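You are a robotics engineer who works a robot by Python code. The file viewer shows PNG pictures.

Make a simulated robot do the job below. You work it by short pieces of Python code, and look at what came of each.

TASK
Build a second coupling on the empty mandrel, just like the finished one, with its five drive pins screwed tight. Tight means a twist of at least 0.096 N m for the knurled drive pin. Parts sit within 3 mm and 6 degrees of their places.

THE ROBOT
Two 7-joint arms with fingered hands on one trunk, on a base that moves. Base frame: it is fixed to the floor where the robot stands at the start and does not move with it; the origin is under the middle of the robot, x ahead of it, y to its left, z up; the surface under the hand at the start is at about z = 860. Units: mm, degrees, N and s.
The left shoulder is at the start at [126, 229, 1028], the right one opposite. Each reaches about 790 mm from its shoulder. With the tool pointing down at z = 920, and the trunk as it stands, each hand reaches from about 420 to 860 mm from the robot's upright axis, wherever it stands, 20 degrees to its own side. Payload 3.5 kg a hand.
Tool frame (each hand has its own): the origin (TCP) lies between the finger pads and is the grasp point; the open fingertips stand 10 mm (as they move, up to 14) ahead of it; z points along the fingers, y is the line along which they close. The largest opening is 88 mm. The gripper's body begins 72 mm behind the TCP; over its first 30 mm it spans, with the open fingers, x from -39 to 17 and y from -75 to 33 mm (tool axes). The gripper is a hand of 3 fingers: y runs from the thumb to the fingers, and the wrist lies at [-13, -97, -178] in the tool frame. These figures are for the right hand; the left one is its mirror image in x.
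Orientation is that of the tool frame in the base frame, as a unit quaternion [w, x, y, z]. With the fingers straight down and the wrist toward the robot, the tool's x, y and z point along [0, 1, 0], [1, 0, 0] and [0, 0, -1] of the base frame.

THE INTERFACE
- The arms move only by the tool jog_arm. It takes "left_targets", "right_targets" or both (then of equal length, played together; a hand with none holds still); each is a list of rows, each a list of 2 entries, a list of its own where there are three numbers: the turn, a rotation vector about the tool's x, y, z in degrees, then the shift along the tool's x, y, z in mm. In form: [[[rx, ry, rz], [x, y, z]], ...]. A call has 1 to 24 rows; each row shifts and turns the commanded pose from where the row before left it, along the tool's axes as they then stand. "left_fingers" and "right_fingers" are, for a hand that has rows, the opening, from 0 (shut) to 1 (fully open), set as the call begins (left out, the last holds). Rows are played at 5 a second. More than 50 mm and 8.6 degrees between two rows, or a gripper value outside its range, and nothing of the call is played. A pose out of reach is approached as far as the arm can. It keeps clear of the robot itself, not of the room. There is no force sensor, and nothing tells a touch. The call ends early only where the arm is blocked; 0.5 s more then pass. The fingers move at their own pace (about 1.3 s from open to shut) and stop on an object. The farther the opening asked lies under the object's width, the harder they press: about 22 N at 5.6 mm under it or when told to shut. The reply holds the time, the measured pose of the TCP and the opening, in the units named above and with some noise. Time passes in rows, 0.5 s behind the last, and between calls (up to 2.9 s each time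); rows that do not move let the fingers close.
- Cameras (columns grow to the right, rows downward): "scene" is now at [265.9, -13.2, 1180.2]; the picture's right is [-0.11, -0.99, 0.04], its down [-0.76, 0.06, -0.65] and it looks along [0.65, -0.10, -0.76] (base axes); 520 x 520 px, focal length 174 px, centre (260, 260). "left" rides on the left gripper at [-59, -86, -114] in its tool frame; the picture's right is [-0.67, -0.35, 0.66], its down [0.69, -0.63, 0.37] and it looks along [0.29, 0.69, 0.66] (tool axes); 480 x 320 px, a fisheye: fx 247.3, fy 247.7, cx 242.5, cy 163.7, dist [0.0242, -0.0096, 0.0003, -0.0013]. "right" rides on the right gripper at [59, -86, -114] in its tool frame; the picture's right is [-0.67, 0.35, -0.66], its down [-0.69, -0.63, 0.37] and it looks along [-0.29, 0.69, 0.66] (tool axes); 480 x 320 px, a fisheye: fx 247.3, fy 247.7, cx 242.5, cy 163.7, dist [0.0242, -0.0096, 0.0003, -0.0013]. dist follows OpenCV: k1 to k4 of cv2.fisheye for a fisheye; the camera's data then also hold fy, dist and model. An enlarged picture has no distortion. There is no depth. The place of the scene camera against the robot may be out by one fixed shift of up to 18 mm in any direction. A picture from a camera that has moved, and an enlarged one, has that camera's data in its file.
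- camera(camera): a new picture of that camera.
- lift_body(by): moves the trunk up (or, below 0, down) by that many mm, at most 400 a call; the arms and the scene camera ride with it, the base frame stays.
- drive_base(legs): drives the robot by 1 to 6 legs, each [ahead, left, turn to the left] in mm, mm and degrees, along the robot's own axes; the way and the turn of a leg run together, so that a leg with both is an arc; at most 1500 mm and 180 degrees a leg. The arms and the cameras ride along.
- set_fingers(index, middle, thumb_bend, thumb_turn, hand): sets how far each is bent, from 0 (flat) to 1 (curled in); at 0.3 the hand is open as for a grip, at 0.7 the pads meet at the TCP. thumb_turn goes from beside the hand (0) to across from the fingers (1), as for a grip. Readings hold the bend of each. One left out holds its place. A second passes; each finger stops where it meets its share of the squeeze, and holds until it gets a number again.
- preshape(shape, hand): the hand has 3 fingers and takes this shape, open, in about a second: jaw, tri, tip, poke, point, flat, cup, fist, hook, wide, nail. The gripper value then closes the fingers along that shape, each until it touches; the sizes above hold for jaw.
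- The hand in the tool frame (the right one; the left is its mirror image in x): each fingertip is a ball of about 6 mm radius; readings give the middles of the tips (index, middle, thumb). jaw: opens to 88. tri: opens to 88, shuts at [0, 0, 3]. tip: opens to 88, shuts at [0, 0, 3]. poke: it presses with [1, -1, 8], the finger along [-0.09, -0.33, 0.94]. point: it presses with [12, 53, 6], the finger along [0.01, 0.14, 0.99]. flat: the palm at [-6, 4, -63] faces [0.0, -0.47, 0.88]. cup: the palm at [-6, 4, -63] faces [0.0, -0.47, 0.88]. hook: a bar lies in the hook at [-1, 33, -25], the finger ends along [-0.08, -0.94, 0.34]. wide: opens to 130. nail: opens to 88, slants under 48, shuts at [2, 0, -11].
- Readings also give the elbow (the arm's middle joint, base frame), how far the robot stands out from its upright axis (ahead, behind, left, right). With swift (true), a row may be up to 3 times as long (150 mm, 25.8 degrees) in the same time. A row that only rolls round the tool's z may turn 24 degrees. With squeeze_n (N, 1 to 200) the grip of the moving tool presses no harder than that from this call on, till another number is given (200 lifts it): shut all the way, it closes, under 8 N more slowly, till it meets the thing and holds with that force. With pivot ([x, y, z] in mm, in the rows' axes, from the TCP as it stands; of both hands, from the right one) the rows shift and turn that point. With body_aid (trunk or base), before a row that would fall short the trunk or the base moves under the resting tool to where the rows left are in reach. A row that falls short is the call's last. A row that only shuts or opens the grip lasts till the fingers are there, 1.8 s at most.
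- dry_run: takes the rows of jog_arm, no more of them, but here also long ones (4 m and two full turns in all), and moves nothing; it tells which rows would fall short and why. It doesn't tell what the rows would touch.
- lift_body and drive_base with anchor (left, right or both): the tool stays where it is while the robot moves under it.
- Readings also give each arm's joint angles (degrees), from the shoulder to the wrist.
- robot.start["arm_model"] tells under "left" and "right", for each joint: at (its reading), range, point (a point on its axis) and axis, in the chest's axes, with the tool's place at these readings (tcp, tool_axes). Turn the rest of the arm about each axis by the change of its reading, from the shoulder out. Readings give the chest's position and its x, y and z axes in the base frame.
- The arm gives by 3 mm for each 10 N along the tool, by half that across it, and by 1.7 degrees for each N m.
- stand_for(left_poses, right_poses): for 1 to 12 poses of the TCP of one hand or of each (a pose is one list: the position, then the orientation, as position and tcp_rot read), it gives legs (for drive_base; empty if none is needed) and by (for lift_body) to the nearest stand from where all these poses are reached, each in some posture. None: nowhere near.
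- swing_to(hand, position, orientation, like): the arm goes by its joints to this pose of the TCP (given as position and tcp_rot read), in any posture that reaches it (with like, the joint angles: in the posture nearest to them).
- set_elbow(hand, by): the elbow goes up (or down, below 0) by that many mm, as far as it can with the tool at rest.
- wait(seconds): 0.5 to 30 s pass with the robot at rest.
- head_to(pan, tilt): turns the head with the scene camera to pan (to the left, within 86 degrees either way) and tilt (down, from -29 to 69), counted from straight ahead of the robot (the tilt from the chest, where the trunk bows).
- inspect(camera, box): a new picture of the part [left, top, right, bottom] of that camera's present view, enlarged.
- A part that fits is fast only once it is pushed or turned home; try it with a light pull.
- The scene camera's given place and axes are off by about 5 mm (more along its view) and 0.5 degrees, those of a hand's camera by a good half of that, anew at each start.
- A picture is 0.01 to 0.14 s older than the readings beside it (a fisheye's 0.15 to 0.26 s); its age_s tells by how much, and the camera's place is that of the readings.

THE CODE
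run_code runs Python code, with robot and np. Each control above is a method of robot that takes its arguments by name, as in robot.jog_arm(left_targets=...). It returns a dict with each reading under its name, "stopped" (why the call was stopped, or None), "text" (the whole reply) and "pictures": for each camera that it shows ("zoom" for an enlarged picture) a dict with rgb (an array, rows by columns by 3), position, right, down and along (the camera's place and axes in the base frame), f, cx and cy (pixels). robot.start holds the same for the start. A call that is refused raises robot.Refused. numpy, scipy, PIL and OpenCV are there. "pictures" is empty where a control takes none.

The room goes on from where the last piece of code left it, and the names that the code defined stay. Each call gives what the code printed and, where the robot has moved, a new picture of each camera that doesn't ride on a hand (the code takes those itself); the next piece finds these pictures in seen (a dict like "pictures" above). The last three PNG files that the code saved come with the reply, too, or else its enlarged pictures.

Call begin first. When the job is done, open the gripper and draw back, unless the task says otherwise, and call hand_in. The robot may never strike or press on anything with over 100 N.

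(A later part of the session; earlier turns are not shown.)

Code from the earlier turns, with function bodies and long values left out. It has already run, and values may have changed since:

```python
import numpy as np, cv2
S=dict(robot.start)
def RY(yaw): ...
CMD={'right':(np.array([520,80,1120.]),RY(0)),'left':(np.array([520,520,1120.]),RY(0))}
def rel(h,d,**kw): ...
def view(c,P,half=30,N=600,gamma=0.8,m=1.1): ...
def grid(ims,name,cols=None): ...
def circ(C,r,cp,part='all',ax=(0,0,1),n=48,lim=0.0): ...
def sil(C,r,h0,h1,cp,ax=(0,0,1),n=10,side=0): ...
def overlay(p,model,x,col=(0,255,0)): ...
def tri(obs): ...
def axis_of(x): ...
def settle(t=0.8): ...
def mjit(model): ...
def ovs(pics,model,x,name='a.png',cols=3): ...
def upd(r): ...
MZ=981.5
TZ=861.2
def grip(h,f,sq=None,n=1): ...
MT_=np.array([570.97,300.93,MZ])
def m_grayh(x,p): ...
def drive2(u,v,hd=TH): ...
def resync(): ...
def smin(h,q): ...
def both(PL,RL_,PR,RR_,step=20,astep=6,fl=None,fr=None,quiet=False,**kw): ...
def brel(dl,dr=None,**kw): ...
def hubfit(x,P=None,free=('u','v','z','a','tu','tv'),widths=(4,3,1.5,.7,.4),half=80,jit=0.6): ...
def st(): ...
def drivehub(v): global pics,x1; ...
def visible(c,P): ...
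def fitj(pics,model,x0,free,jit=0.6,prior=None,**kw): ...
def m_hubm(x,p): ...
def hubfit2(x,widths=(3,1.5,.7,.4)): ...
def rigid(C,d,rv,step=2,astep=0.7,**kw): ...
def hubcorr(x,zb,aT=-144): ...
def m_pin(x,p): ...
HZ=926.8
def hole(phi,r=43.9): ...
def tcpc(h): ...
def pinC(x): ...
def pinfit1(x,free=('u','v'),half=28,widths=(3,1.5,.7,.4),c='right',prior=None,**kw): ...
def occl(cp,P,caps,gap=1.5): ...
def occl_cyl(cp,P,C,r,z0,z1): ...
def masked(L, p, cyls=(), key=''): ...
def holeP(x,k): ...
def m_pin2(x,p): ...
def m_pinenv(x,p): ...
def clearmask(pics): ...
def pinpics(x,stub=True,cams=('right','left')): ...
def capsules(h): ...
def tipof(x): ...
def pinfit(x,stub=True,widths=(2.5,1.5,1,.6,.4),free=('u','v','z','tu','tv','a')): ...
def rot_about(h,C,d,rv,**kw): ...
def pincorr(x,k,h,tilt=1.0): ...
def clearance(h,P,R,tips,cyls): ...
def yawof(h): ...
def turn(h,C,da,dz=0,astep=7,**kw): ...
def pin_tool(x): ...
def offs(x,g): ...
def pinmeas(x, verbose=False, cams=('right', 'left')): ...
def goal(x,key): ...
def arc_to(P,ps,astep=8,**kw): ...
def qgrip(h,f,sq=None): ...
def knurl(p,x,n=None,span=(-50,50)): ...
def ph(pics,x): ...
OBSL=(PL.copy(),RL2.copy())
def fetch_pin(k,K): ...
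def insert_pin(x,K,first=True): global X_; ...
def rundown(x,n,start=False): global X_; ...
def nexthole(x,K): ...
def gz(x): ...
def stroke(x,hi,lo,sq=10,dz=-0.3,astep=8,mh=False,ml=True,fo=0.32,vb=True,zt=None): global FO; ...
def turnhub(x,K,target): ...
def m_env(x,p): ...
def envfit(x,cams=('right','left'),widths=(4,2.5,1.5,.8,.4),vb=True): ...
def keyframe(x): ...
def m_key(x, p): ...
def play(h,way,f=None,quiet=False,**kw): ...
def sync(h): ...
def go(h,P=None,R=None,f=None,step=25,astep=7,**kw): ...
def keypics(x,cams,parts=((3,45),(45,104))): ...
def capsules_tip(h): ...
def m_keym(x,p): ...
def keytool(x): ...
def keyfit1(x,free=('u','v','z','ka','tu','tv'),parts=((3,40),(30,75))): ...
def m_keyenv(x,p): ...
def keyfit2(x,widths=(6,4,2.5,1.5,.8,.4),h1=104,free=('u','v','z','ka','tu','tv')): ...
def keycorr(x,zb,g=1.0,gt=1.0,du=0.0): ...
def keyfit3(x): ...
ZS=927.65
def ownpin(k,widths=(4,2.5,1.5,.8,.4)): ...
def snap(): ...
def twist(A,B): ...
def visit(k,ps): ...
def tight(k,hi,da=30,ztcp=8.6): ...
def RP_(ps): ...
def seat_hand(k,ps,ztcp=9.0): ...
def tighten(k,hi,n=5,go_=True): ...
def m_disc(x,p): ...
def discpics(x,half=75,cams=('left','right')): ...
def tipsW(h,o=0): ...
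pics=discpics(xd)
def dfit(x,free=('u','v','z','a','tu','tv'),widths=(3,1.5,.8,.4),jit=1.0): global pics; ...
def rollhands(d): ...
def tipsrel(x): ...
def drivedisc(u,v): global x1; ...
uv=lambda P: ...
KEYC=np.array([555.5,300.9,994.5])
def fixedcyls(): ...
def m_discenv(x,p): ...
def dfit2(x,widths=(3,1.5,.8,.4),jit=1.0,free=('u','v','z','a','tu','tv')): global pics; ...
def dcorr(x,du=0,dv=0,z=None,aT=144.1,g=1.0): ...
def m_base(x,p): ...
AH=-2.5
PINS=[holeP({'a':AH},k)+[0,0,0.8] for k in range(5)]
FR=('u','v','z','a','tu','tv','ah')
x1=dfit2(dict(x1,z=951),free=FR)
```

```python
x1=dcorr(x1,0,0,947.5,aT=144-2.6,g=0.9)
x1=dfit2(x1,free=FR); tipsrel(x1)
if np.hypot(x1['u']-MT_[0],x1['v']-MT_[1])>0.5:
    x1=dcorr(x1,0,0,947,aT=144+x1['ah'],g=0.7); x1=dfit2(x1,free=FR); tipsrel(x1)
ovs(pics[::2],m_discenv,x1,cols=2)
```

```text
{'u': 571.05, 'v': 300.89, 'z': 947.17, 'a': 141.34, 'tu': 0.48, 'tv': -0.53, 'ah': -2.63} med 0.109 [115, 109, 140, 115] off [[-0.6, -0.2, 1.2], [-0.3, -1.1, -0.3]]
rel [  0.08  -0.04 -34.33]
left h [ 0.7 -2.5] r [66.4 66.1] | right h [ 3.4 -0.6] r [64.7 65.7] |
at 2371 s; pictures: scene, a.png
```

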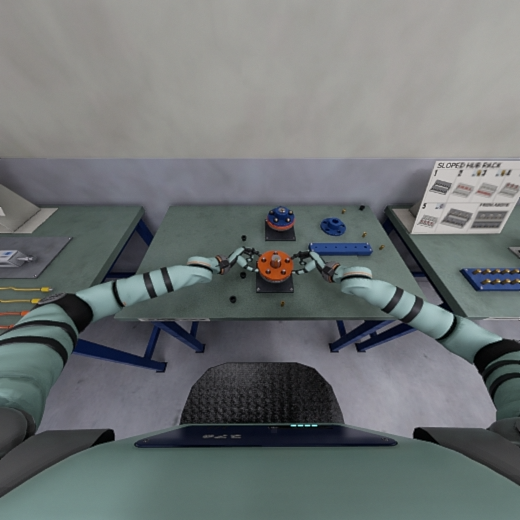

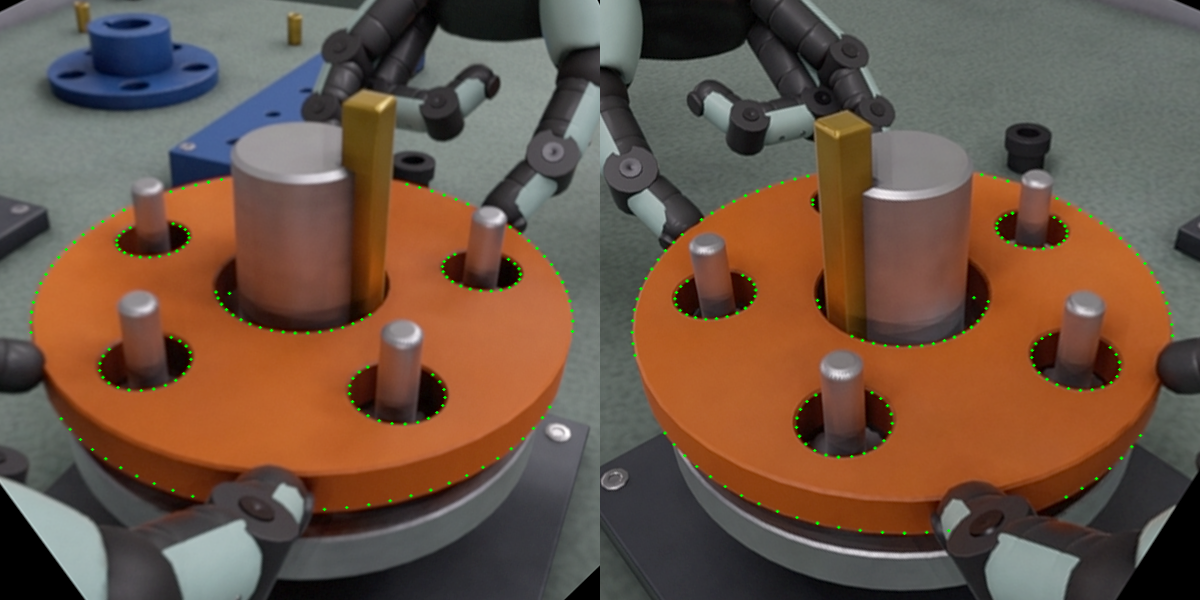

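```python
brel([0,0,-5],step=1); settle()
x1=dfit2(dict(x1,z=x1['z']-4),free=FR); tipsrel(x1)
if x1['z']<943.8:
    brel([0,0,-7.5],step=1.2); settle()
    x1=dfit2(dict(x1,z=936.5),free=FR); tipsrel(x1)
ovs(pics[::2],m_discenv,x1,cols=2)
```

```text
L [579.93 360.72 944.6 ] [-0.35  2.98  0.22] R [565.97 239.1  947.6 ] [-1.06 -3.06 -1.96]
{'u': 571.61, 'v': 301.27, 'z': 941.85, 'a': 140.79, 'tu': 4.83, 'tv': 1.65, 'ah': -2.93} med 0.125 [101, 121, 133, 136] off [[-1.5, 0.2, -0.6], [-0.8, -0.9, -0.6]]
rel [  0.64   0.34 -39.65]
left h [ 5.8 -1.6] r [66.1 65.1] | right h [ 5.4 -0.8] r [67.4 65.8] | 
L [579.99 361.61 937.3 ] [-0.29  3.87  0.42] R [566.36 238.94 940.8 ] [-0.67 -3.22 -1.26]
{'u': 571.46, 'v': 300.95, 'z': 937.86, 'a': 140.69, 'tu': 0.18, 'tv': 1.1, 'ah': -3.16} med 0.099 [90, 128, 121, 152] off [[0.1, -0.0, -0.2], [-1.3, -0.1, -0.4]]
rel [  0.49   0.02 -43.64]
left h [-1.7 -2.6] r [66.4 65.1] | right h [ 0.4 -0.9] r [66.8 65.9] |
at 2376 s; pictures: scene, a.png
```

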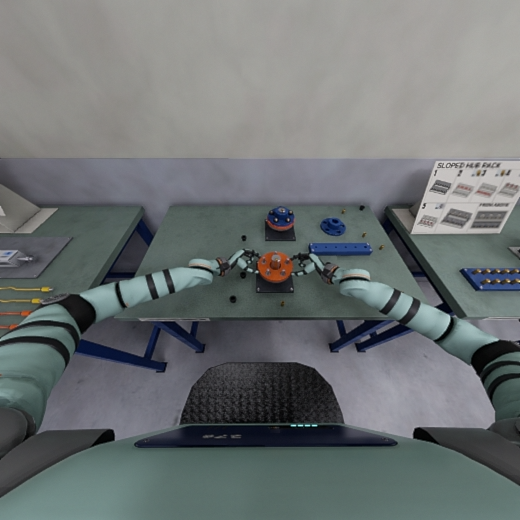

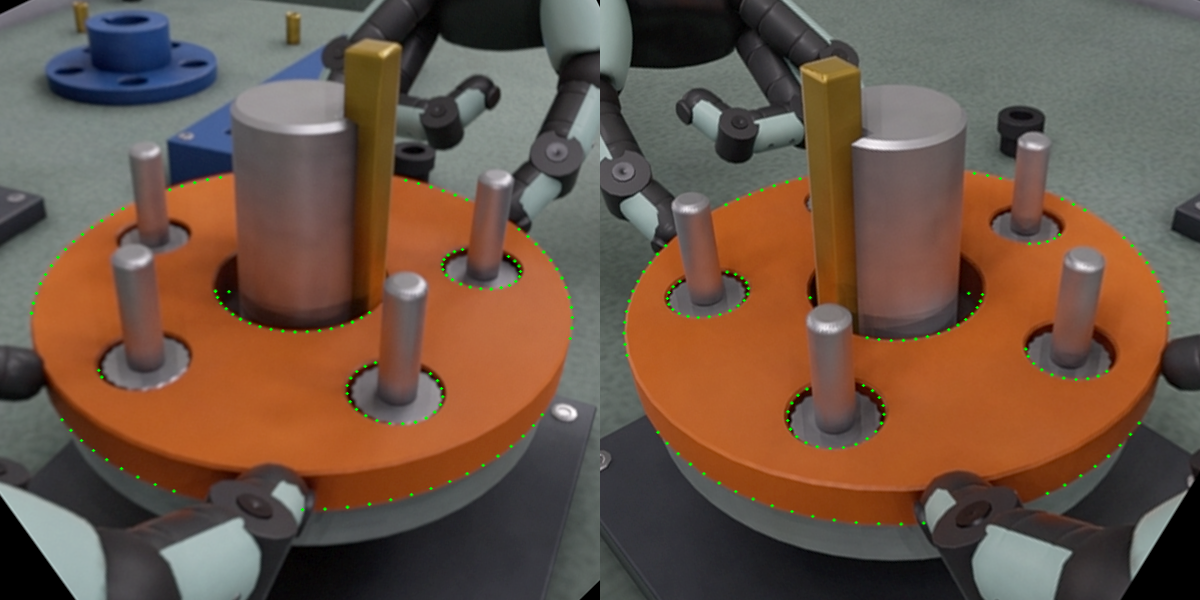

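```python
brel([0,0,-1.0],[0,0,-3.5],step=1); settle()
x1=dfit2(dict(x1,z=936.5,tv=0),free=FR); tipsrel(x1)
rigid([MT_[0],MT_[1],936],np.zeros(3),[0,0,3.3]); settle()
x1=dfit2(dict(x1,a=x1['a']+2.5,ah=x1['ah']+2),free=FR); tipsrel(x1)
ovs(pics,m_discenv,x1,cols=2)
```

```text
L [579.6  361.77 935.8 ] [-0.68  4.03 -0.08] R [566.81 239.68 939.  ] [-0.22 -2.48  0.44]
{'u': 571.49, 'v': 300.73, 'z': 936.74, 'a': 142.29, 'tu': -0.03, 'tv': -0.13, 'ah': -2.55} med 0.092 [68, 128, 83, 146] off [[0.0, -0.5, 0.4], [-1.5, -0.3, 0.3]]
rel [  0.52  -0.2  -44.76]
left h [-1.2 -4.5] r [66.  66.1] | right h [1.  2.1] r [66.5 63.8] | 
{'u': 571.53, 'v': 300.7, 'z': 936.74, 'a': 142.3, 'tu': 0.18, 'tv': 0.06, 'ah': -1.57} med 0.105 [79, 135, 101, 157] off [[-0.8, -0.3, 0.6], [-0.9, -1.4, 0.6]]
rel [  0.56  -0.23 -44.76]
left h [-1.6 -4.4] r [66.9 66.3] | right h [-1.5 -3.1] r [66.5 64.7] |
at 2380 s; pictures: scene, a.png
```

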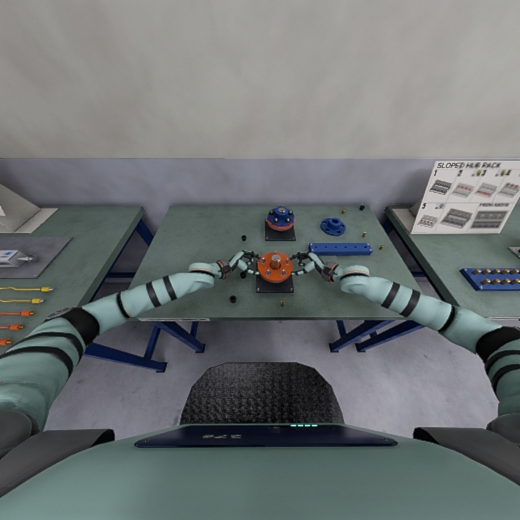

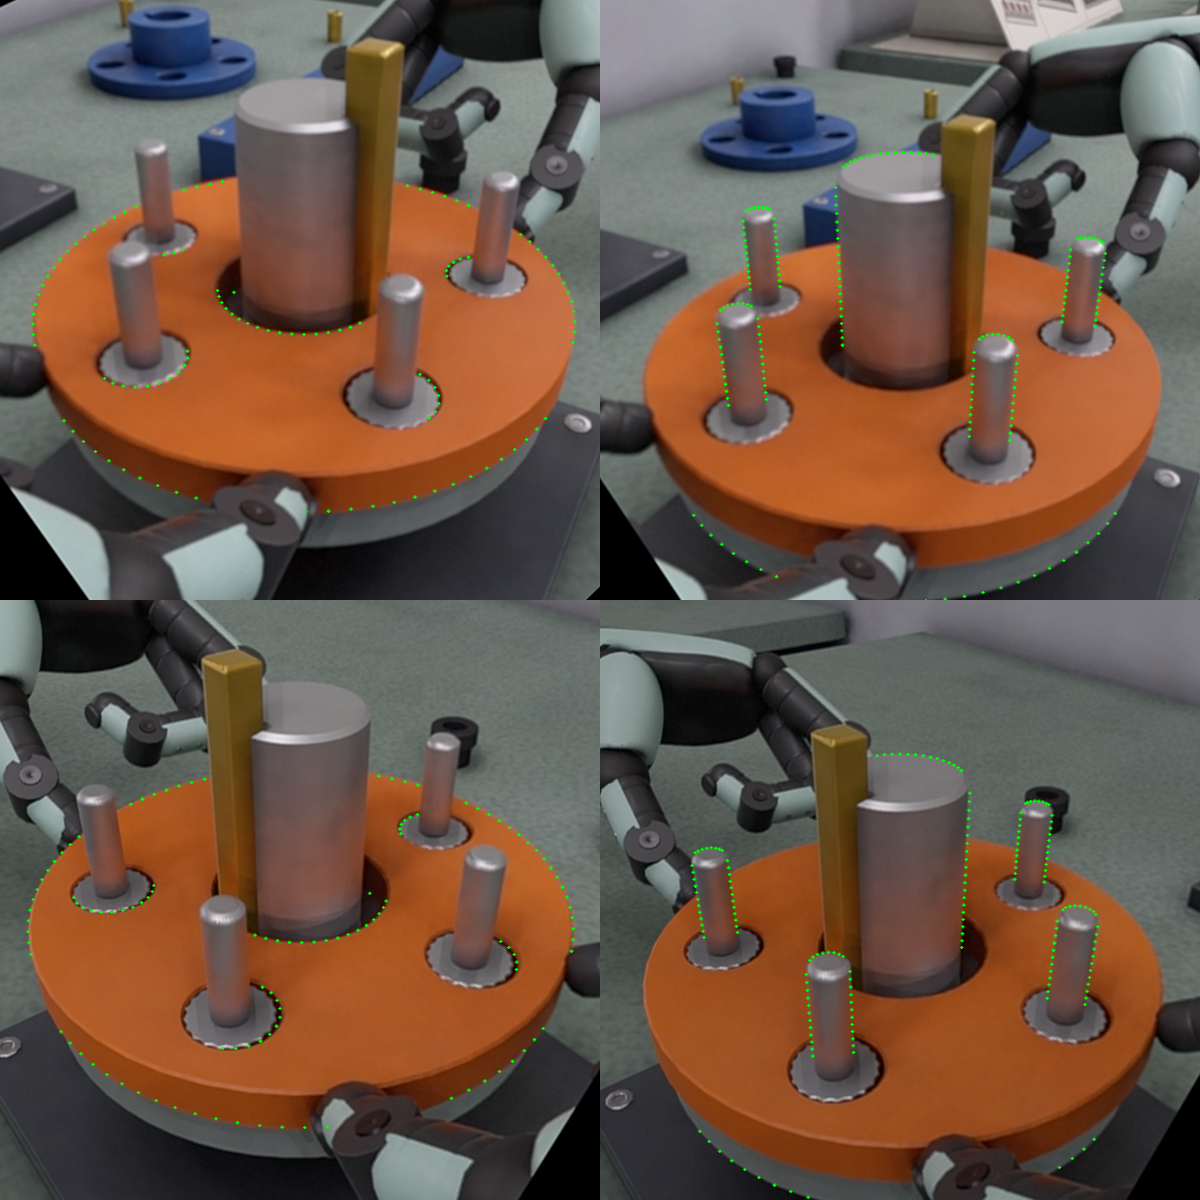

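```python
rigid([MT_[0],MT_[1],936],np.zeros(3),[0,0,2.0]); settle()
x1=dfit2(dict(x1,a=x1['a']+1.5,ah=x1['ah']+1.5),free=FR); tipsrel(x1)
brel([0,12,0],[0,-12,0],step=2); settle(); resync()
brel([0,15,30],[0,-15,30],step=6); settle()
x1=dfit2(x1,free=FR)
ovs(pics[1::2],m_discenv,x1,cols=2)
```

```text
{'u': 571.32, 'v': 300.6, 'z': 936.75, 'a': 141.32, 'tu': 0.15, 'tv': 0.05, 'ah': -1.73} med 0.108 [75, 128, 89, 156] off [[-1.5, -0.8, 0.6], [-0.8, 0.7, 0.3]]
rel [  0.35  -0.33 -44.75]
left h [-1.6 -3.2] r [67.5 65.7] | right h [-0.9 -1.9] r [66.9 64.7] | 
L [575.45 372.93 936.2 ] [0.46 2.58 0.32] R [574.08 228.84 936.4 ] [ 1.6  -1.2  -2.16]
L [575.19 388.77 966.3 ] [-0.53  1.17 -0.16] R [574.16 213.15 968.5 ] [ 0.3  -0.76  1.58]
{'u': 571.51, 'v': 300.9, 'z': 936.67, 'a': 141.88, 'tu': 0.07, 'tv': -0.08, 'ah': -1.91} med 0.093 [65, 125, 96, 149] off [[-0.7, 0.6, -1.3], [-0.2, -1.5, 0.2]]
rel [  0.54  -0.03 -44.83]
at 2388 s; pictures: scene, a.png
```

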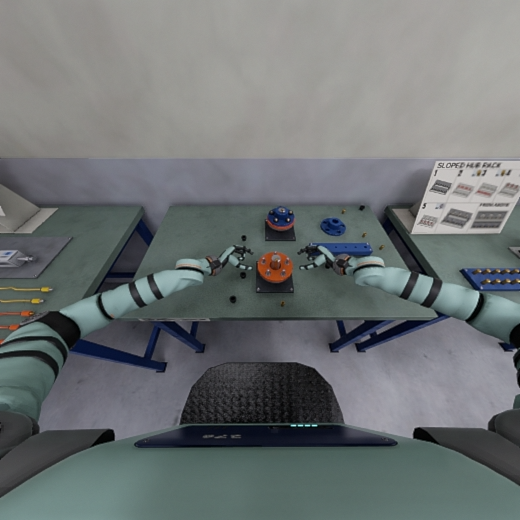

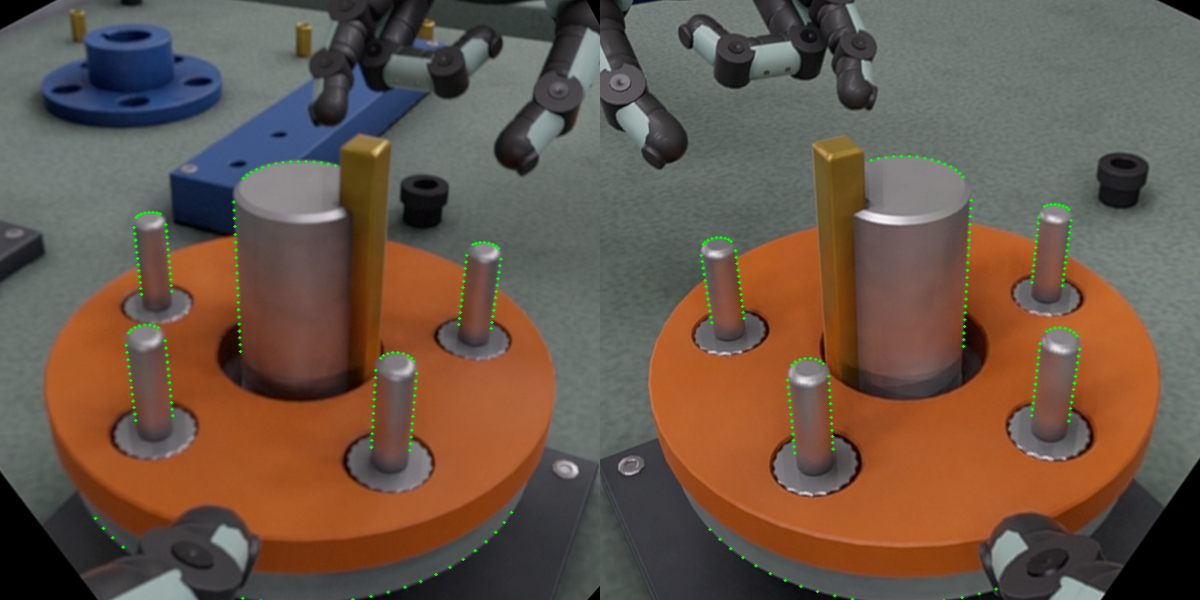

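```python
AH=-1.9; PINS=[holeP({'a':AH},k)+[0,0,0.8] for k in range(5)]
brel([0,30,90],[0,-30,90],step=15); settle(); resync()
go('left',[540,480,1060],RY(-20)); go('right',[500,200,1060],RY(45))
upd(robot.preshape(shape='tri',hand='left')); upd(robot.preshape(shape='tri',hand='right'))
go('right',[452,280,950],RY(60),f=0.45)
go('left',[472,452,950],RY(-40),f=0.6)
ims=[view('right',[452,280,872],35,N=600),view('left',[472,452,872],35,N=600),view('left',[452,280,872],35,N=600),view('right',[472,452,872],35,N=600)]
grid([p['rgb'] for p in ims],'a.png',2)
print(OBSL)
```

```text
L [ 573.81  416.83 1057.1 ] [-1.91 -0.77  0.64] R [ 574.07  183.17 1057.6 ] [ 0.21 -0.74  0.68]
(array([575.75, 415.49, 937.93]), array([[ 0.99,  0.12,  0.06],
       [ 0.13, -0.88, -0.45],
       [ 0.  ,  0.46, -0.89]]))
at 2407 s; pictures: scene, a.png
```

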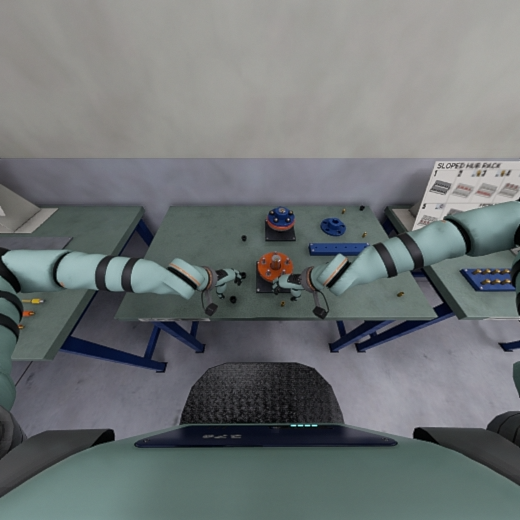

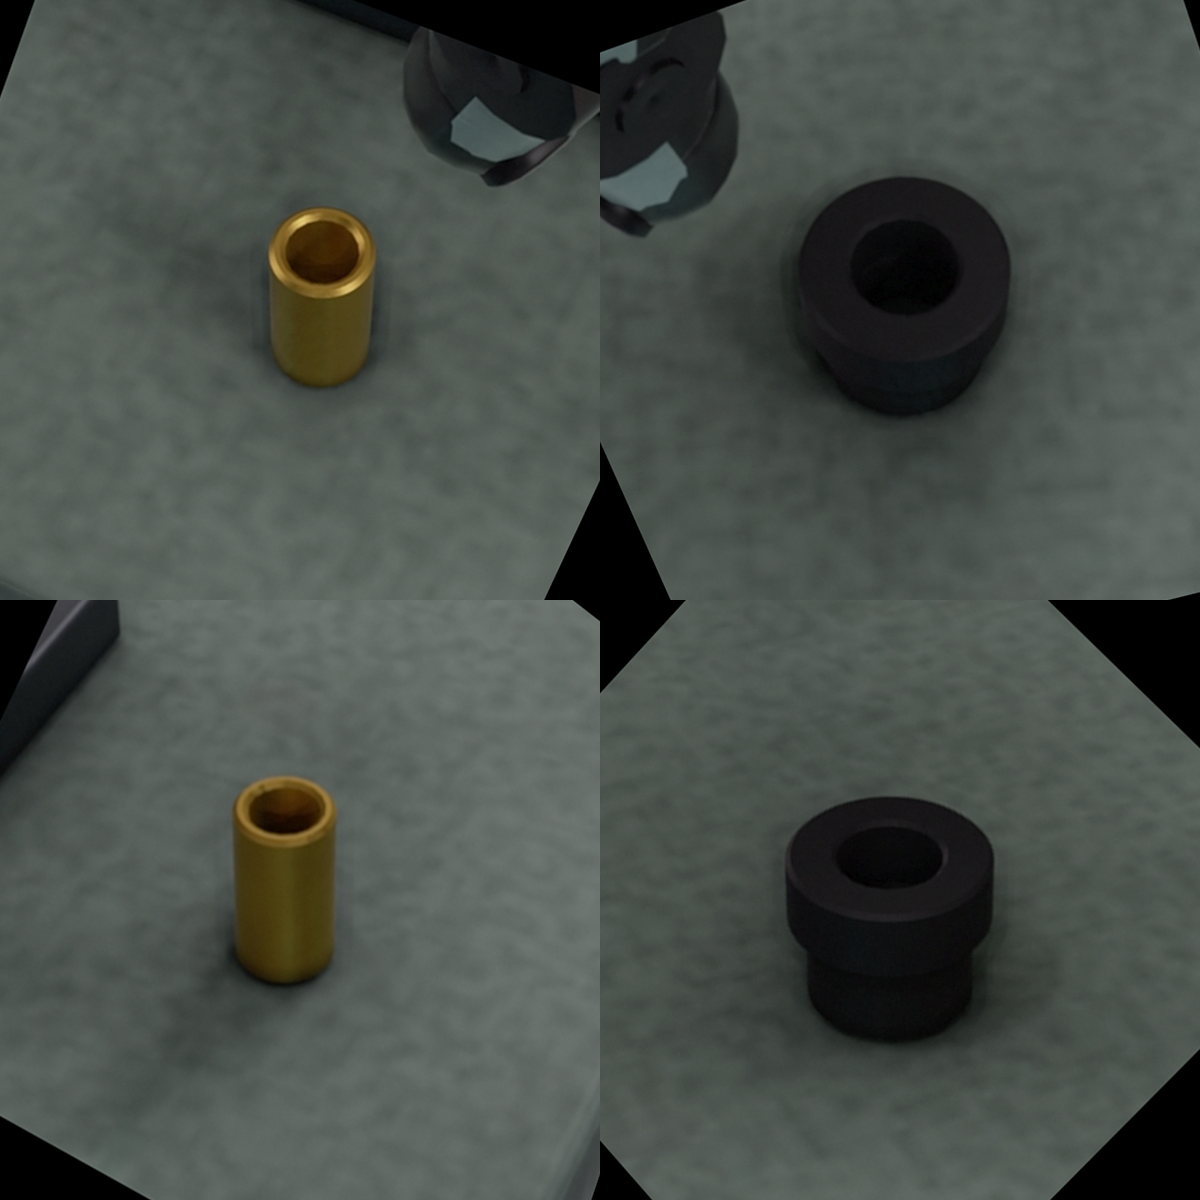

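```python
def m_slv(x,p):
    cp=p['position'];ax=axis_of(x);B=np.array([x['u'],x['v'],x['z']]);Tt=B+ax*x['L']
    L=[sil(B,x['r'],1.2,x['L']-1.2,cp,ax,20),circ(Tt-ax*0.2,x['r']-0.25,cp,'far',ax,32,lim=0.3),circ(B+ax*0.3,x['r']-0.3,cp,'near',ax,32,lim=0.3)]
    if not p.get('nobore'): L.append(circ(Tt-ax*0.3,x['ri'],cp,'near',ax,24,lim=0.2))
    return masked(L,p,p.get('cyls',()),'slv')
def m_bush(x,p):
    cp=p['position'];ax=axis_of(x);B=np.array([x['u'],x['v'],x['z']]);Tt=B+ax*x['L']; el=np.arctan2(cp[2]-B[2],np.linalg.norm((cp-B)[:2]))
    hs=x['L']-x['hh']; hid=np.sqrt(max(x['R']**2-x['r']**2,0))*np.tan(max(el,0))+0.7
    L=[sil(Tt,x['R'],-x['hh']+1,-1,cp,ax,8),circ(Tt-ax*0.2,x['R']-0.25,cp,'far',ax,48,lim=0.2),circ(Tt-ax*0.3,x['ri'],cp,'near',ax,24,lim=0.2)]
    P_,T_,m_=circ(B+ax*0.3,x['r']-0.3,cp,'near',ax,40,lim=0.3); L.append((P_,T_,m_&(hid<hs+3)))
    P_,T_,m_=sil(B,x['r'],1.2,hs-1,cp,ax,8); L.append((P_,T_,m_&((P_-B)@ax<hs-hid)))
    P_,T_,m_=circ(B+ax*(hs+0.2),x['R']-0.2,cp,'near',ax,48,lim=0.05); w=cp-B; w[2]=0; w/=np.linalg.norm(w); lat=np.abs((P_-B)@np.cross([0,0,1],w))
    L.append((P_,T_,m_&((lat>x['r']+0.3)|(hid>hs+6))))
    return masked(L,p,p.get('cyls',()),'bush')
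T1,e=tri([(ims[0],322,252),(ims[2],285,208)]); T2,e2=tri([(ims[1],305,265),(ims[3],290,257)]); print(T1,e,T2,e2)
for p,g in zip(ims,('right','left','left','right')): p['grp']=g
xs=dict(u=T1[0],v=T1[1],z=TZ,L=23,r=6,ri=4.3,tu=0,tv=0)
xs=fitj([ims[0],ims[2]],m_slv,xs,['u','v','L','r','ri'],widths=(3,1.5,.8,.4),jit=0.8)
xb=dict(u=T2[0],v=T2[1],z=TZ,L=21,r=9.5,R=12,hh=8.5,ri=6.2,tu=0,tv=0)
xb=fitj([ims[1],ims[3]],m_bush,xb,['u','v','L','r','R','hh','ri'],widths=(3,1.5,.8,.4),jit=0.8,thr=1.0)
grid([overlay(ims[0],mjit(m_slv),xs),overlay(ims[2],mjit(m_slv),xs),overlay(ims[1],mjit(m_bush),xb),overlay(ims[3],mjit(m_bush),xb)],'a.png',2)
```

```text
[454.07 277.81 883.01] 0.9631716755002563 [471.28 451.47 879.55] 0.9585053426541369
{'u': 453.18, 'v': 278.08, 'L': 22.02, 'r': 5.84, 'ri': 2.75} med 0.074 [57, 69] off [[-1.3, -0.8, -0.5], [1.3, 0.8, -0.5]]
{'u': 470.37, 'v': 450.88, 'L': 20.52, 'r': 9.7, 'R': 11.9, 'hh': 8.86, 'ri': 6.17} med 0.042 [59, 70] off [[0.7, 0.7, 0.4], [-0.7, -0.7, -1.2]]
at 2407 s; pictures: a.png
```

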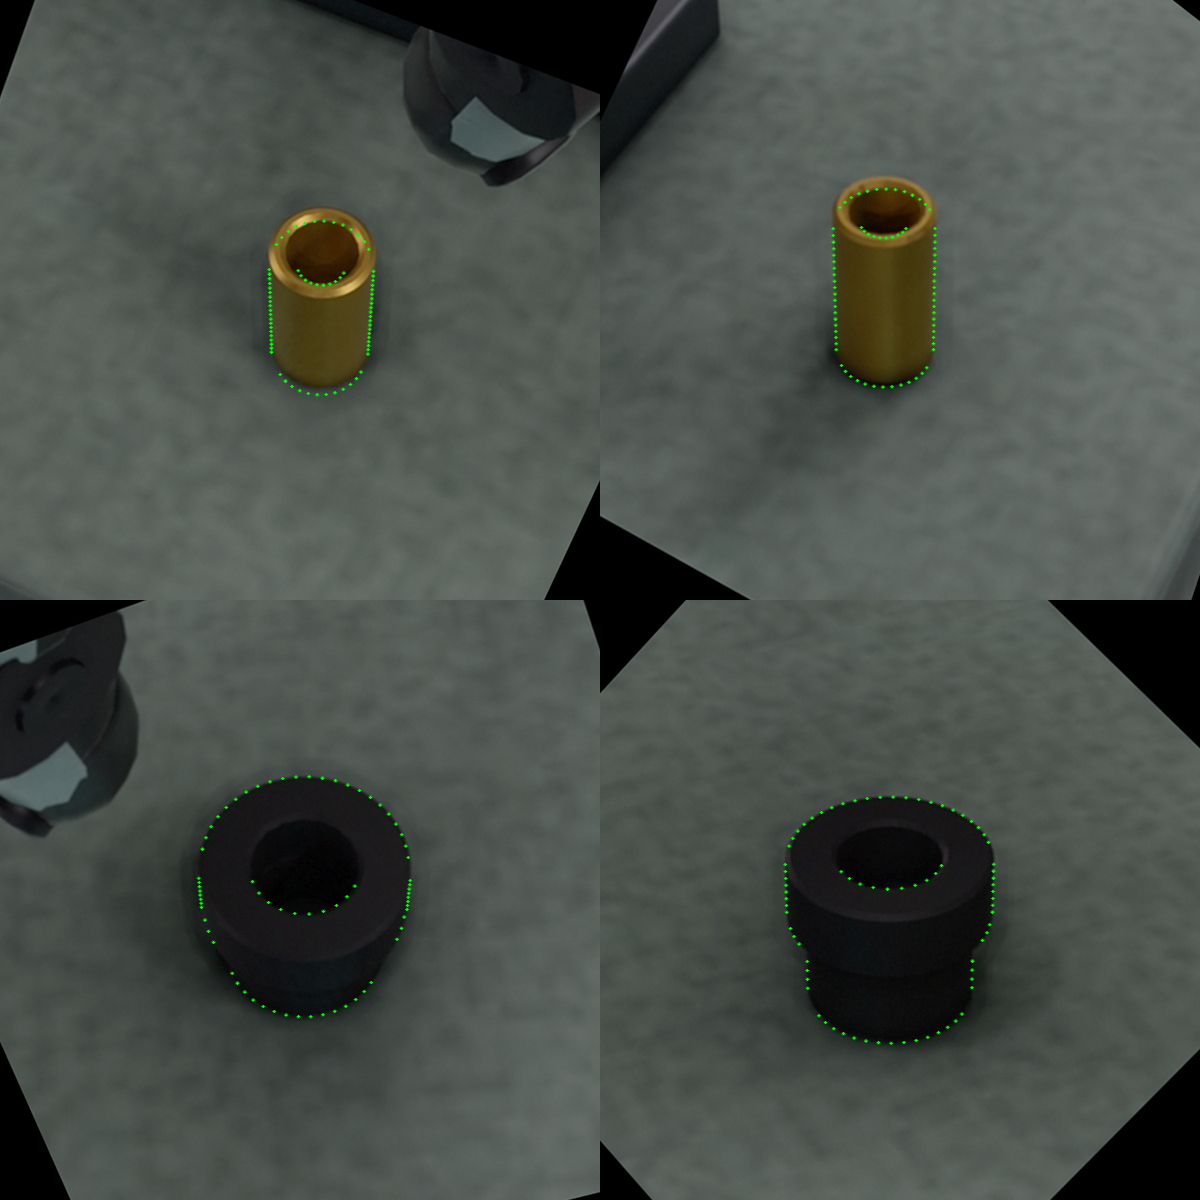

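```python
def m_slv(x,p):
    cp=p['position'];ax=axis_of(x);B=np.array([x['u'],x['v'],x['z']]);Tt=B+ax*x['L']
    L=[sil(B,x['r'],1.2,x['L']-1.2,cp,ax,20),circ(Tt-ax*0.2,x['r']-0.25,cp,'far',ax,32,lim=0.3),circ(B+ax*0.3,x['r']-0.3,cp,'near',ax,32,lim=0.3)]
    if not p.get('nobore'): L+=[circ(Tt-ax*0.2,x['ri']+0.2,cp,'near',ax,24,lim=0.2),circ(Tt-ax*0.6,x['ri'],cp,'far',ax,24,lim=0.2)]
    return masked(L,p,p.get('cyls',()),'slv')
for p in ims: p.pop('_mslv',None)
xs=dict(u=T1[0],v=T1[1],z=TZ,L=22.5,r=5.9,ri=4.15,tu=0,tv=0)
xs=fitj([ims[0],ims[2]],m_slv,xs,['u','v'],widths=(2,1),jit=0.8)
xs=fitj([ims[0],ims[2]],m_slv,xs,['u','v','L','r','ri'],widths=(1.2,.8,.4),jit=0.8)
grid([overlay(ims[0],mjit(m_slv),xs),overlay(ims[2],mjit(m_slv),xs)],'a.png',2)
```

```text
{'u': 453.64, 'v': 277.84} med 0.12 [72, 58] off [[-1.2, -0.4, 0.5], [1.2, 0.4, -0.2]]
{'u': 453.44, 'v': 278.22, 'L': 23.81, 'r': 5.85, 'ri': 4.07} med 0.069 [80, 85] off [[-1.0, -0.7, -0.5], [1.0, 0.7, -0.4]]
at 2407 s; pictures: a.png
```

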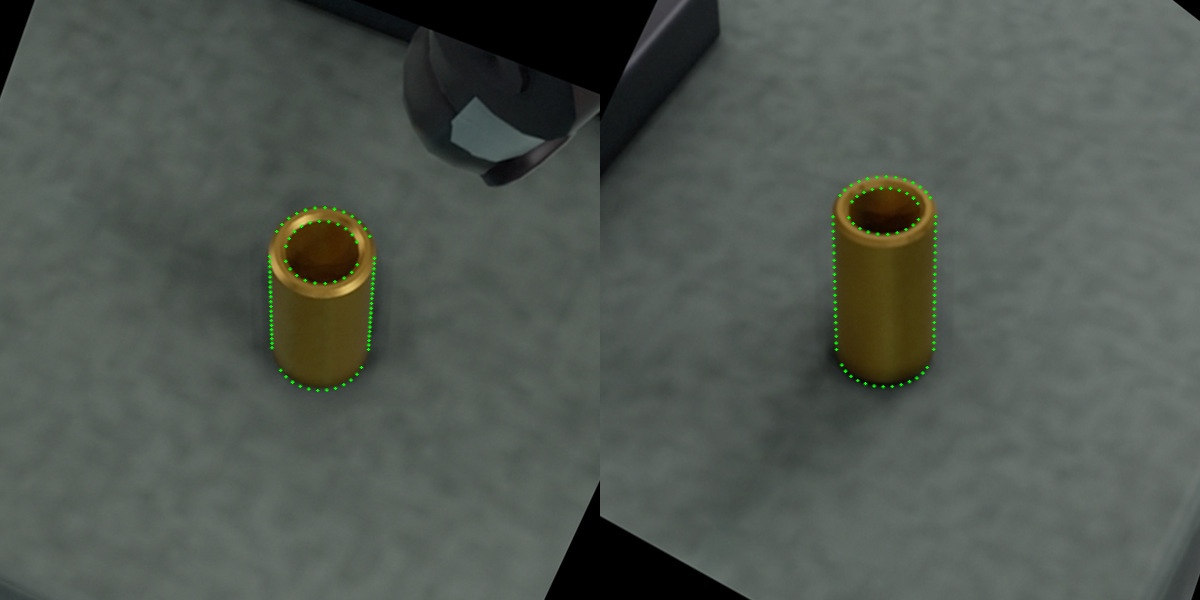

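```python
XS=dict(L=23.8,r=5.87,ri=4.1,tu=0,tv=0); XB=dict(L=20.5,r=9.7,R=11.9,hh=8.9,ri=6.17,tu=0,tv=0)
def benchfit(h,P,model,X,widths=(3,1.5,.8,.4),half=24):
    y=dict(X,u=P[0],v=P[1],z=TZ); p=view(h,[P[0],P[1],TZ+11],half,N=500); p.update(grp=h,caps=capsules(h))
    y=fitj([p],model,y,['u','v','z'],jit=0.01,widths=widths,prior=dict(z=(TZ,0.6)),verbose=False,thr=1.2)
    print('bench',np.round([y['u'],y['v'],y['z']],2),y['_n'],round(y['_rms'],3)); return y,p
def Bof(y): return np.array([y['u'],y['v'],y['z']])
def lineup(h,P,yaw,model,X,zg,oy,f,ims=None):
    R=RY(yaw); off=lambda: -R@np.array([0,oy,0])
    go(h,[P[0],P[1],TZ+50],R,f=f,step=12)
    y,p=benchfit(h,P,model,X)
    if ims is not None: ims.append(overlay(p,mjit(model),y))
    go(h,Bof(y)+off()+[0,0,zg+8],R,step=6)
    for it in range(4):
        y,p=benchfit(h,Bof(y),model,X,widths=(2,1,.5)); e=Bof(y)+off()+[0,0,zg]-tcpc(h); print(' e',e.round(2))
        if np.abs(e[:2]).max()<0.7 and abs(e[2])<1.2 or it==3: break
        rel(h,e*(1 if it==0 else 0.7),step=3,quiet=True)
    if ims is not None: ims.append(overlay(p,mjit(model),y))
    return y
ims=[]
ys=lineup('right',[xs['u'],xs['v']],75,m_slv,XS,18,1.5,0.33,ims)
print(S['right_fingertips']); grid(ims,'a.png',2)
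```

```text
bench [453.59 277.03 861.65] [86] 0.077
bench [453.19 277.4  861.41] [83] 0.059
 e [-0.03  0.82 -7.16]
bench [453.14 277.17 861.29] [81] 0.054
 e [-0.64 -0.3  -0.28]
[[6.4, 21.3, 2.7], [-7.3, 21.5, 2.4], [0.1, -21.1, 2.1]]
at 2413 s; pictures: scene, a.png
```

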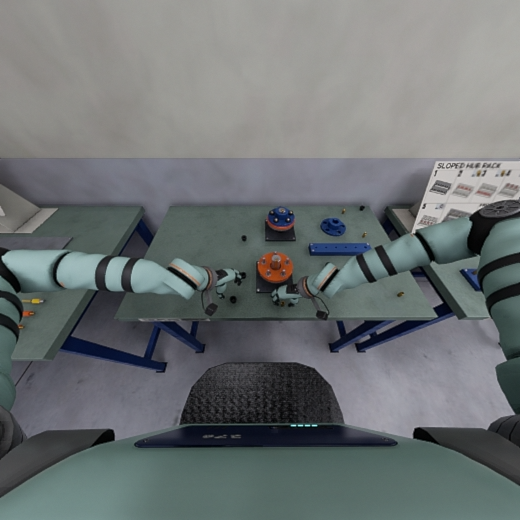

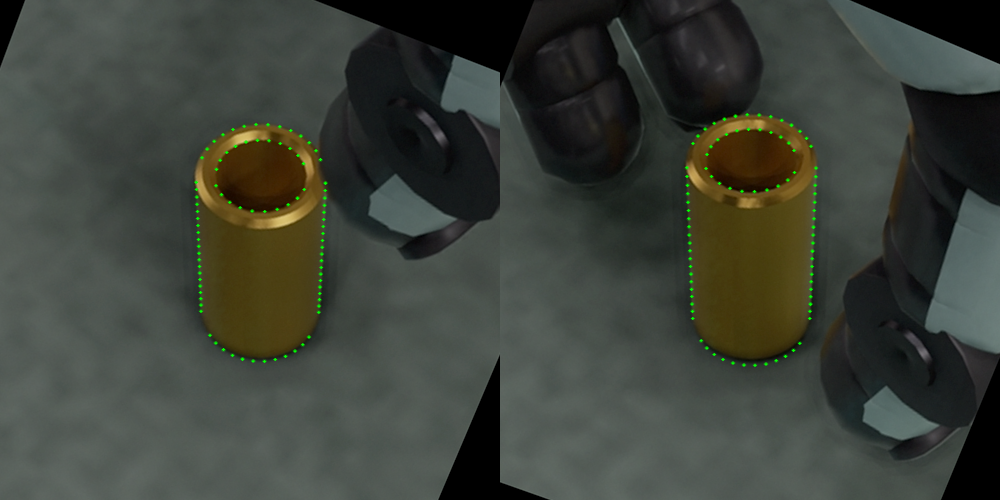

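```python
grip('right',0,7)
def heldfit(y,model,cams=('right','left'),widths=(3,1.5,.8,.4),half=24,free=('u','v','z','tu','tv'),prior=None,jit=0.7):
    caps=capsules('right')+capsules('left'); ps=[]
    for c in cams:
        p=view(c,Bof(y)+[0,0,11],half,N=500); p.update(grp=c,caps=caps); ps.append(p)
    y=fitj(ps,model,y,list(free),jit=jit,widths=widths,prior=prior,thr=1.2); return y,ps
y,ps=heldfit(ys,m_slv); ims=[overlay(p,mjit(m_slv),y) for p in ps]
rel('right',[0,0,12],step=3,quiet=True); settle()
y,ps=heldfit(dict(y,z=y['z']+12),m_slv); ims+=[overlay(p,mjit(m_slv),y) for p in ps]
print(CMD['right'][1].T@(Bof(y)+offs(y,'right')-tcpc('right')),S['right_fingertips'])
grid(ims,'a.png',4)
```

```text
grip right 0 w 4.4 [[7.4, 4.7, 2.8], [-6.0, 7.0, 3.0], [0.0, -10.6, 2.4]] 
{'u': 454.05, 'v': 274.6, 'z': 860.66, 'tu': -0.91, 'tv': 2.29} med 0.076 [35, 18] off [[-0.3, 0.2, -0.3], [0.3, -0.2, 0.3]]
{'u': 453.95, 'v': 274.64, 'z': 871.15, 'tu': 0.71, 'tv': 0.01} med 0.048 [45, 23] off [[0.0, 0.6, -0.4], [-0.0, -0.6, 0.4]]
[-1.23 -0.92 19.8 ] [[7.7, 5.7, 2.9], [-6.0, 7.0, 3.0], [0.9, -10.2, 2.3]]
at 2417 s; pictures: scene, a.png
```

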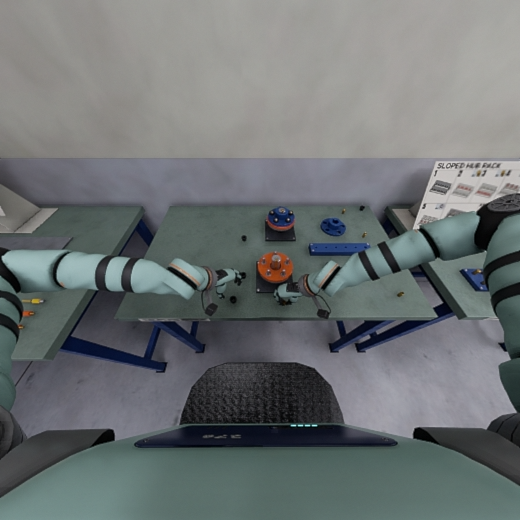

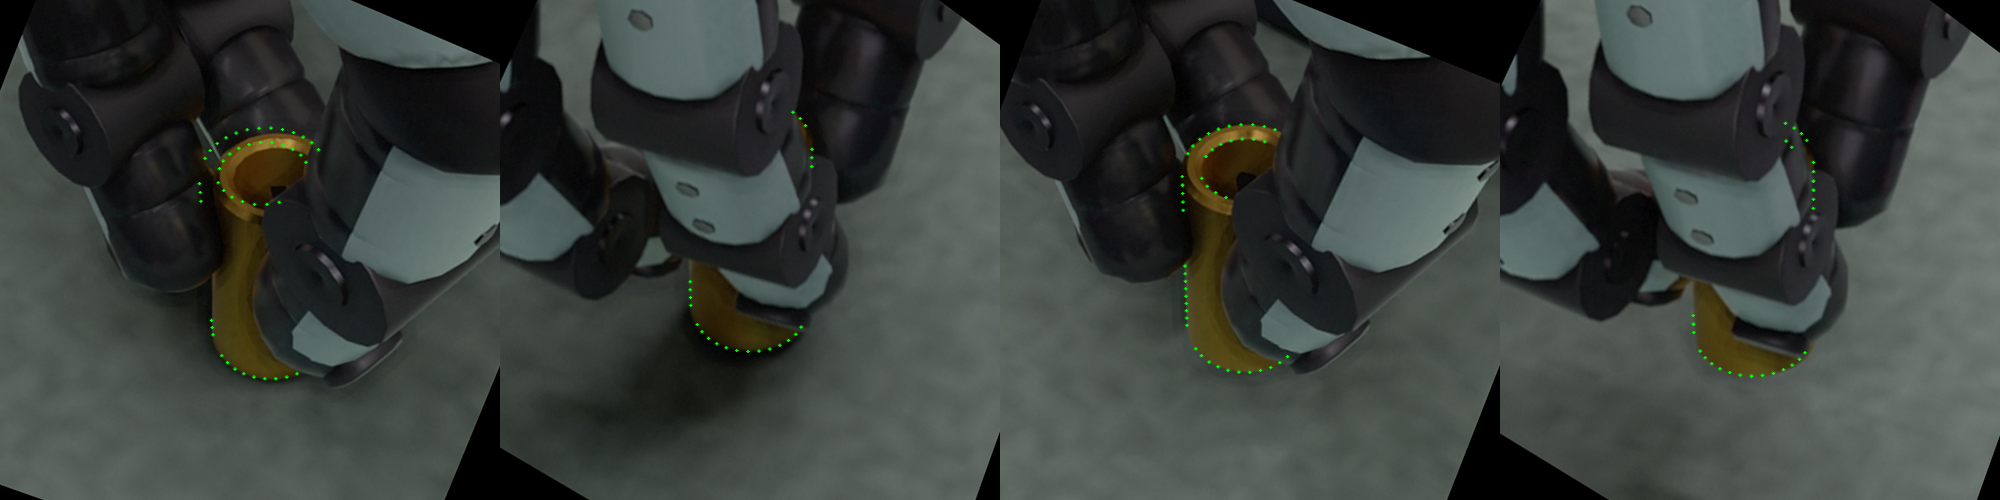

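```python
SLV={}; DZ=936.7; PT=ZS+35.5
def pinP(k): return holeP({'a':AH},k)*[1,1,0]+[DC[0],DC[1],DZ]
DC=np.array([0.25,0.0])
def m_env3(x,p):
    cp=p['position'];C=np.array([MT_[0]+0.45,MT_[1],DZ]); oc=list(p.get('occ',[]))
    Q=[holeP({'a':x['ah']},k)*[1,1,0]+[DC[0],DC[1],DZ] for k in range(5)]
    fc=[(MT_,16,HZ,MZ+1),(KEYC,6.5,HZ,995.5)]+[(Q[k],7 if k in SLV else 5,DZ,PT+1) for k in range(5)]
    L=masked([circ(C,61.7,cp,'far',n=96),circ(C-[0,0,8.8],61.7,cp,'near',n=96,lim=0.2)],p,oc+fc,'b1')
    L+=masked([sil(MT_,15.05,-35,-3,cp,n=24),circ(MT_,13.9,cp,'far',n=48,lim=0.3)],p,oc+fc[1:],'b2')
    for k in range(5):
        if k in SLV: F=[sil(Q[k],5.87,2,22,cp,n=12),circ(Q[k]+[0,0,0.3],5.6,cp,'near',n=20,lim=0.3)]
        else: F=[sil(Q[k],4.0,3,24,cp,n=16),circ(Q[k]+[0,0,PT-DZ-0.4],3.4,cp,'far',n=24,lim=0.3)]
        L+=masked(F,p,oc+fc[:2+k]+fc[3+k:],'b3%d'%k)
    return L
def m_pinonly(x,p):
    cp=p['position']; Q=np.array([x['pu'],x['pv'],DZ])
    return masked([sil(Q,4.0,3,24,cp,n=24),circ(Q+[0,0,PT-DZ-0.4],3.4,cp,'far',n=32,lim=0.3)],p,list(p.get('occ',[]))+list(p.get('cyls',[])),'pin')
def m_slvenv(x,p): return m_env3(x,p) if p.get('what')=='env' else m_slv(x,p)+m_pinonly(x,p)
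def sfit(y,k,cams=('right','left'),widths=(3,1.5,.8,.4),prior=None):
    global pics
    caps=capsules('right')+capsules('left'); pics=[]; B=Bof(y); y=dict(y); Q=pinP(k); y.setdefault('pu',Q[0]); y.setdefault('pv',Q[1]); y.setdefault('ah',AH)
    oth=[(MT_,16,HZ,MZ+1),(KEYC,6.5,HZ,995.5)]+[(pinP(j),7 if j in SLV else 5,DZ,PT+1) for j in range(5) if j!=k]
    occ=[(B,7,B[2]-1,B[2]+25)]
    for c in cams:
        a=view(c,[Q[0],Q[1],0.5*(B[2]+24+DZ+8)],max(24,0.5*(B[2]+24-DZ)),N=500); a.update(grp=c,caps=caps,cyls=oth,occ=occ,nobore=(c=='left'))
        b=view(c,[MT_[0],MT_[1],950],70,N=600); b.update(grp=c,caps=caps,what='env',occ=occ); pics+=[a,b]
    pr=dict(pu=(Q[0],0.5),pv=(Q[1],0.5),ah=(AH,0.5),tu=(y['tu'],1.5),tv=(y['tv'],1.5)); pr.update(prior or {})
    y=fitj(pics,m_slvenv,y,['u','v','z','tu','tv','pu','pv','ah'],jit=1.0,widths=widths,prior=pr,thr=1.2)
    e=np.array([y['pu']-y['u'],y['pv']-y['v']]); print('  to pin',e.round(2),'gap',round(y['z']-PT,2),'inhand',(CMD['right'][1].T@(Bof(y)+offs(y,'right')-tcpc('right'))).round(1)); return y,e
def inhand(y,h='right'): 
    R=CMD[h][1]; return R.T@(Bof(y)+offs(y,h)-tcpc(h)),R.T@axis_of(y)
def fromhand(y,ih,h='right'):
    R=CMD[h][1]; B=tcpc(h)+R@ih[0]; a=R@ih[1]; return dict(y,u=B[0],v=B[1],z=B[2],tu=57.3*a[0]/a[2],tv=57.3*a[1]/a[2])
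ih=inhand(y)
go('left',[540,470,1000],RY(-50),f=0.1); go('left',OBSL[0]+[0,15,40],OBSL[1]); go('left',OBSL[0]+[0,10,0],OBSL[1],step=10)
go('right',CMD['right'][0]*[1,1,0]+[0,0,1035],step=15)
k=0; R=RY(88); go('right',pinP(k)*[1,1,0]+[0,0,1015]-R@ih[0],R,step=20)
go('right',pinP(k)*[1,1,0]+[0,0,PT+8]-R@ih[0],R,step=10)
y=fromhand(dict(XS),ih); y,e=sfit(y,k)
ovs(pics,m_slvenv,y,cols=2)
```

```text
{'u': 615.0, 'v': 298.62, 'z': 969.55, 'tu': -3.03, 'tv': 2.13, 'pu': 614.84, 'pv': 299.51, 'ah': -1.79} med 0.107 [83, 234, 7, 129] off [[-0.4, -0.8, 1.0], [1.4, 1.5, 0.7]]
  to pin [-0.16  0.89] gap 6.4 inhand [-2.1 -1.9 19.3]
at 2435 s; pictures: scene, a.png
```

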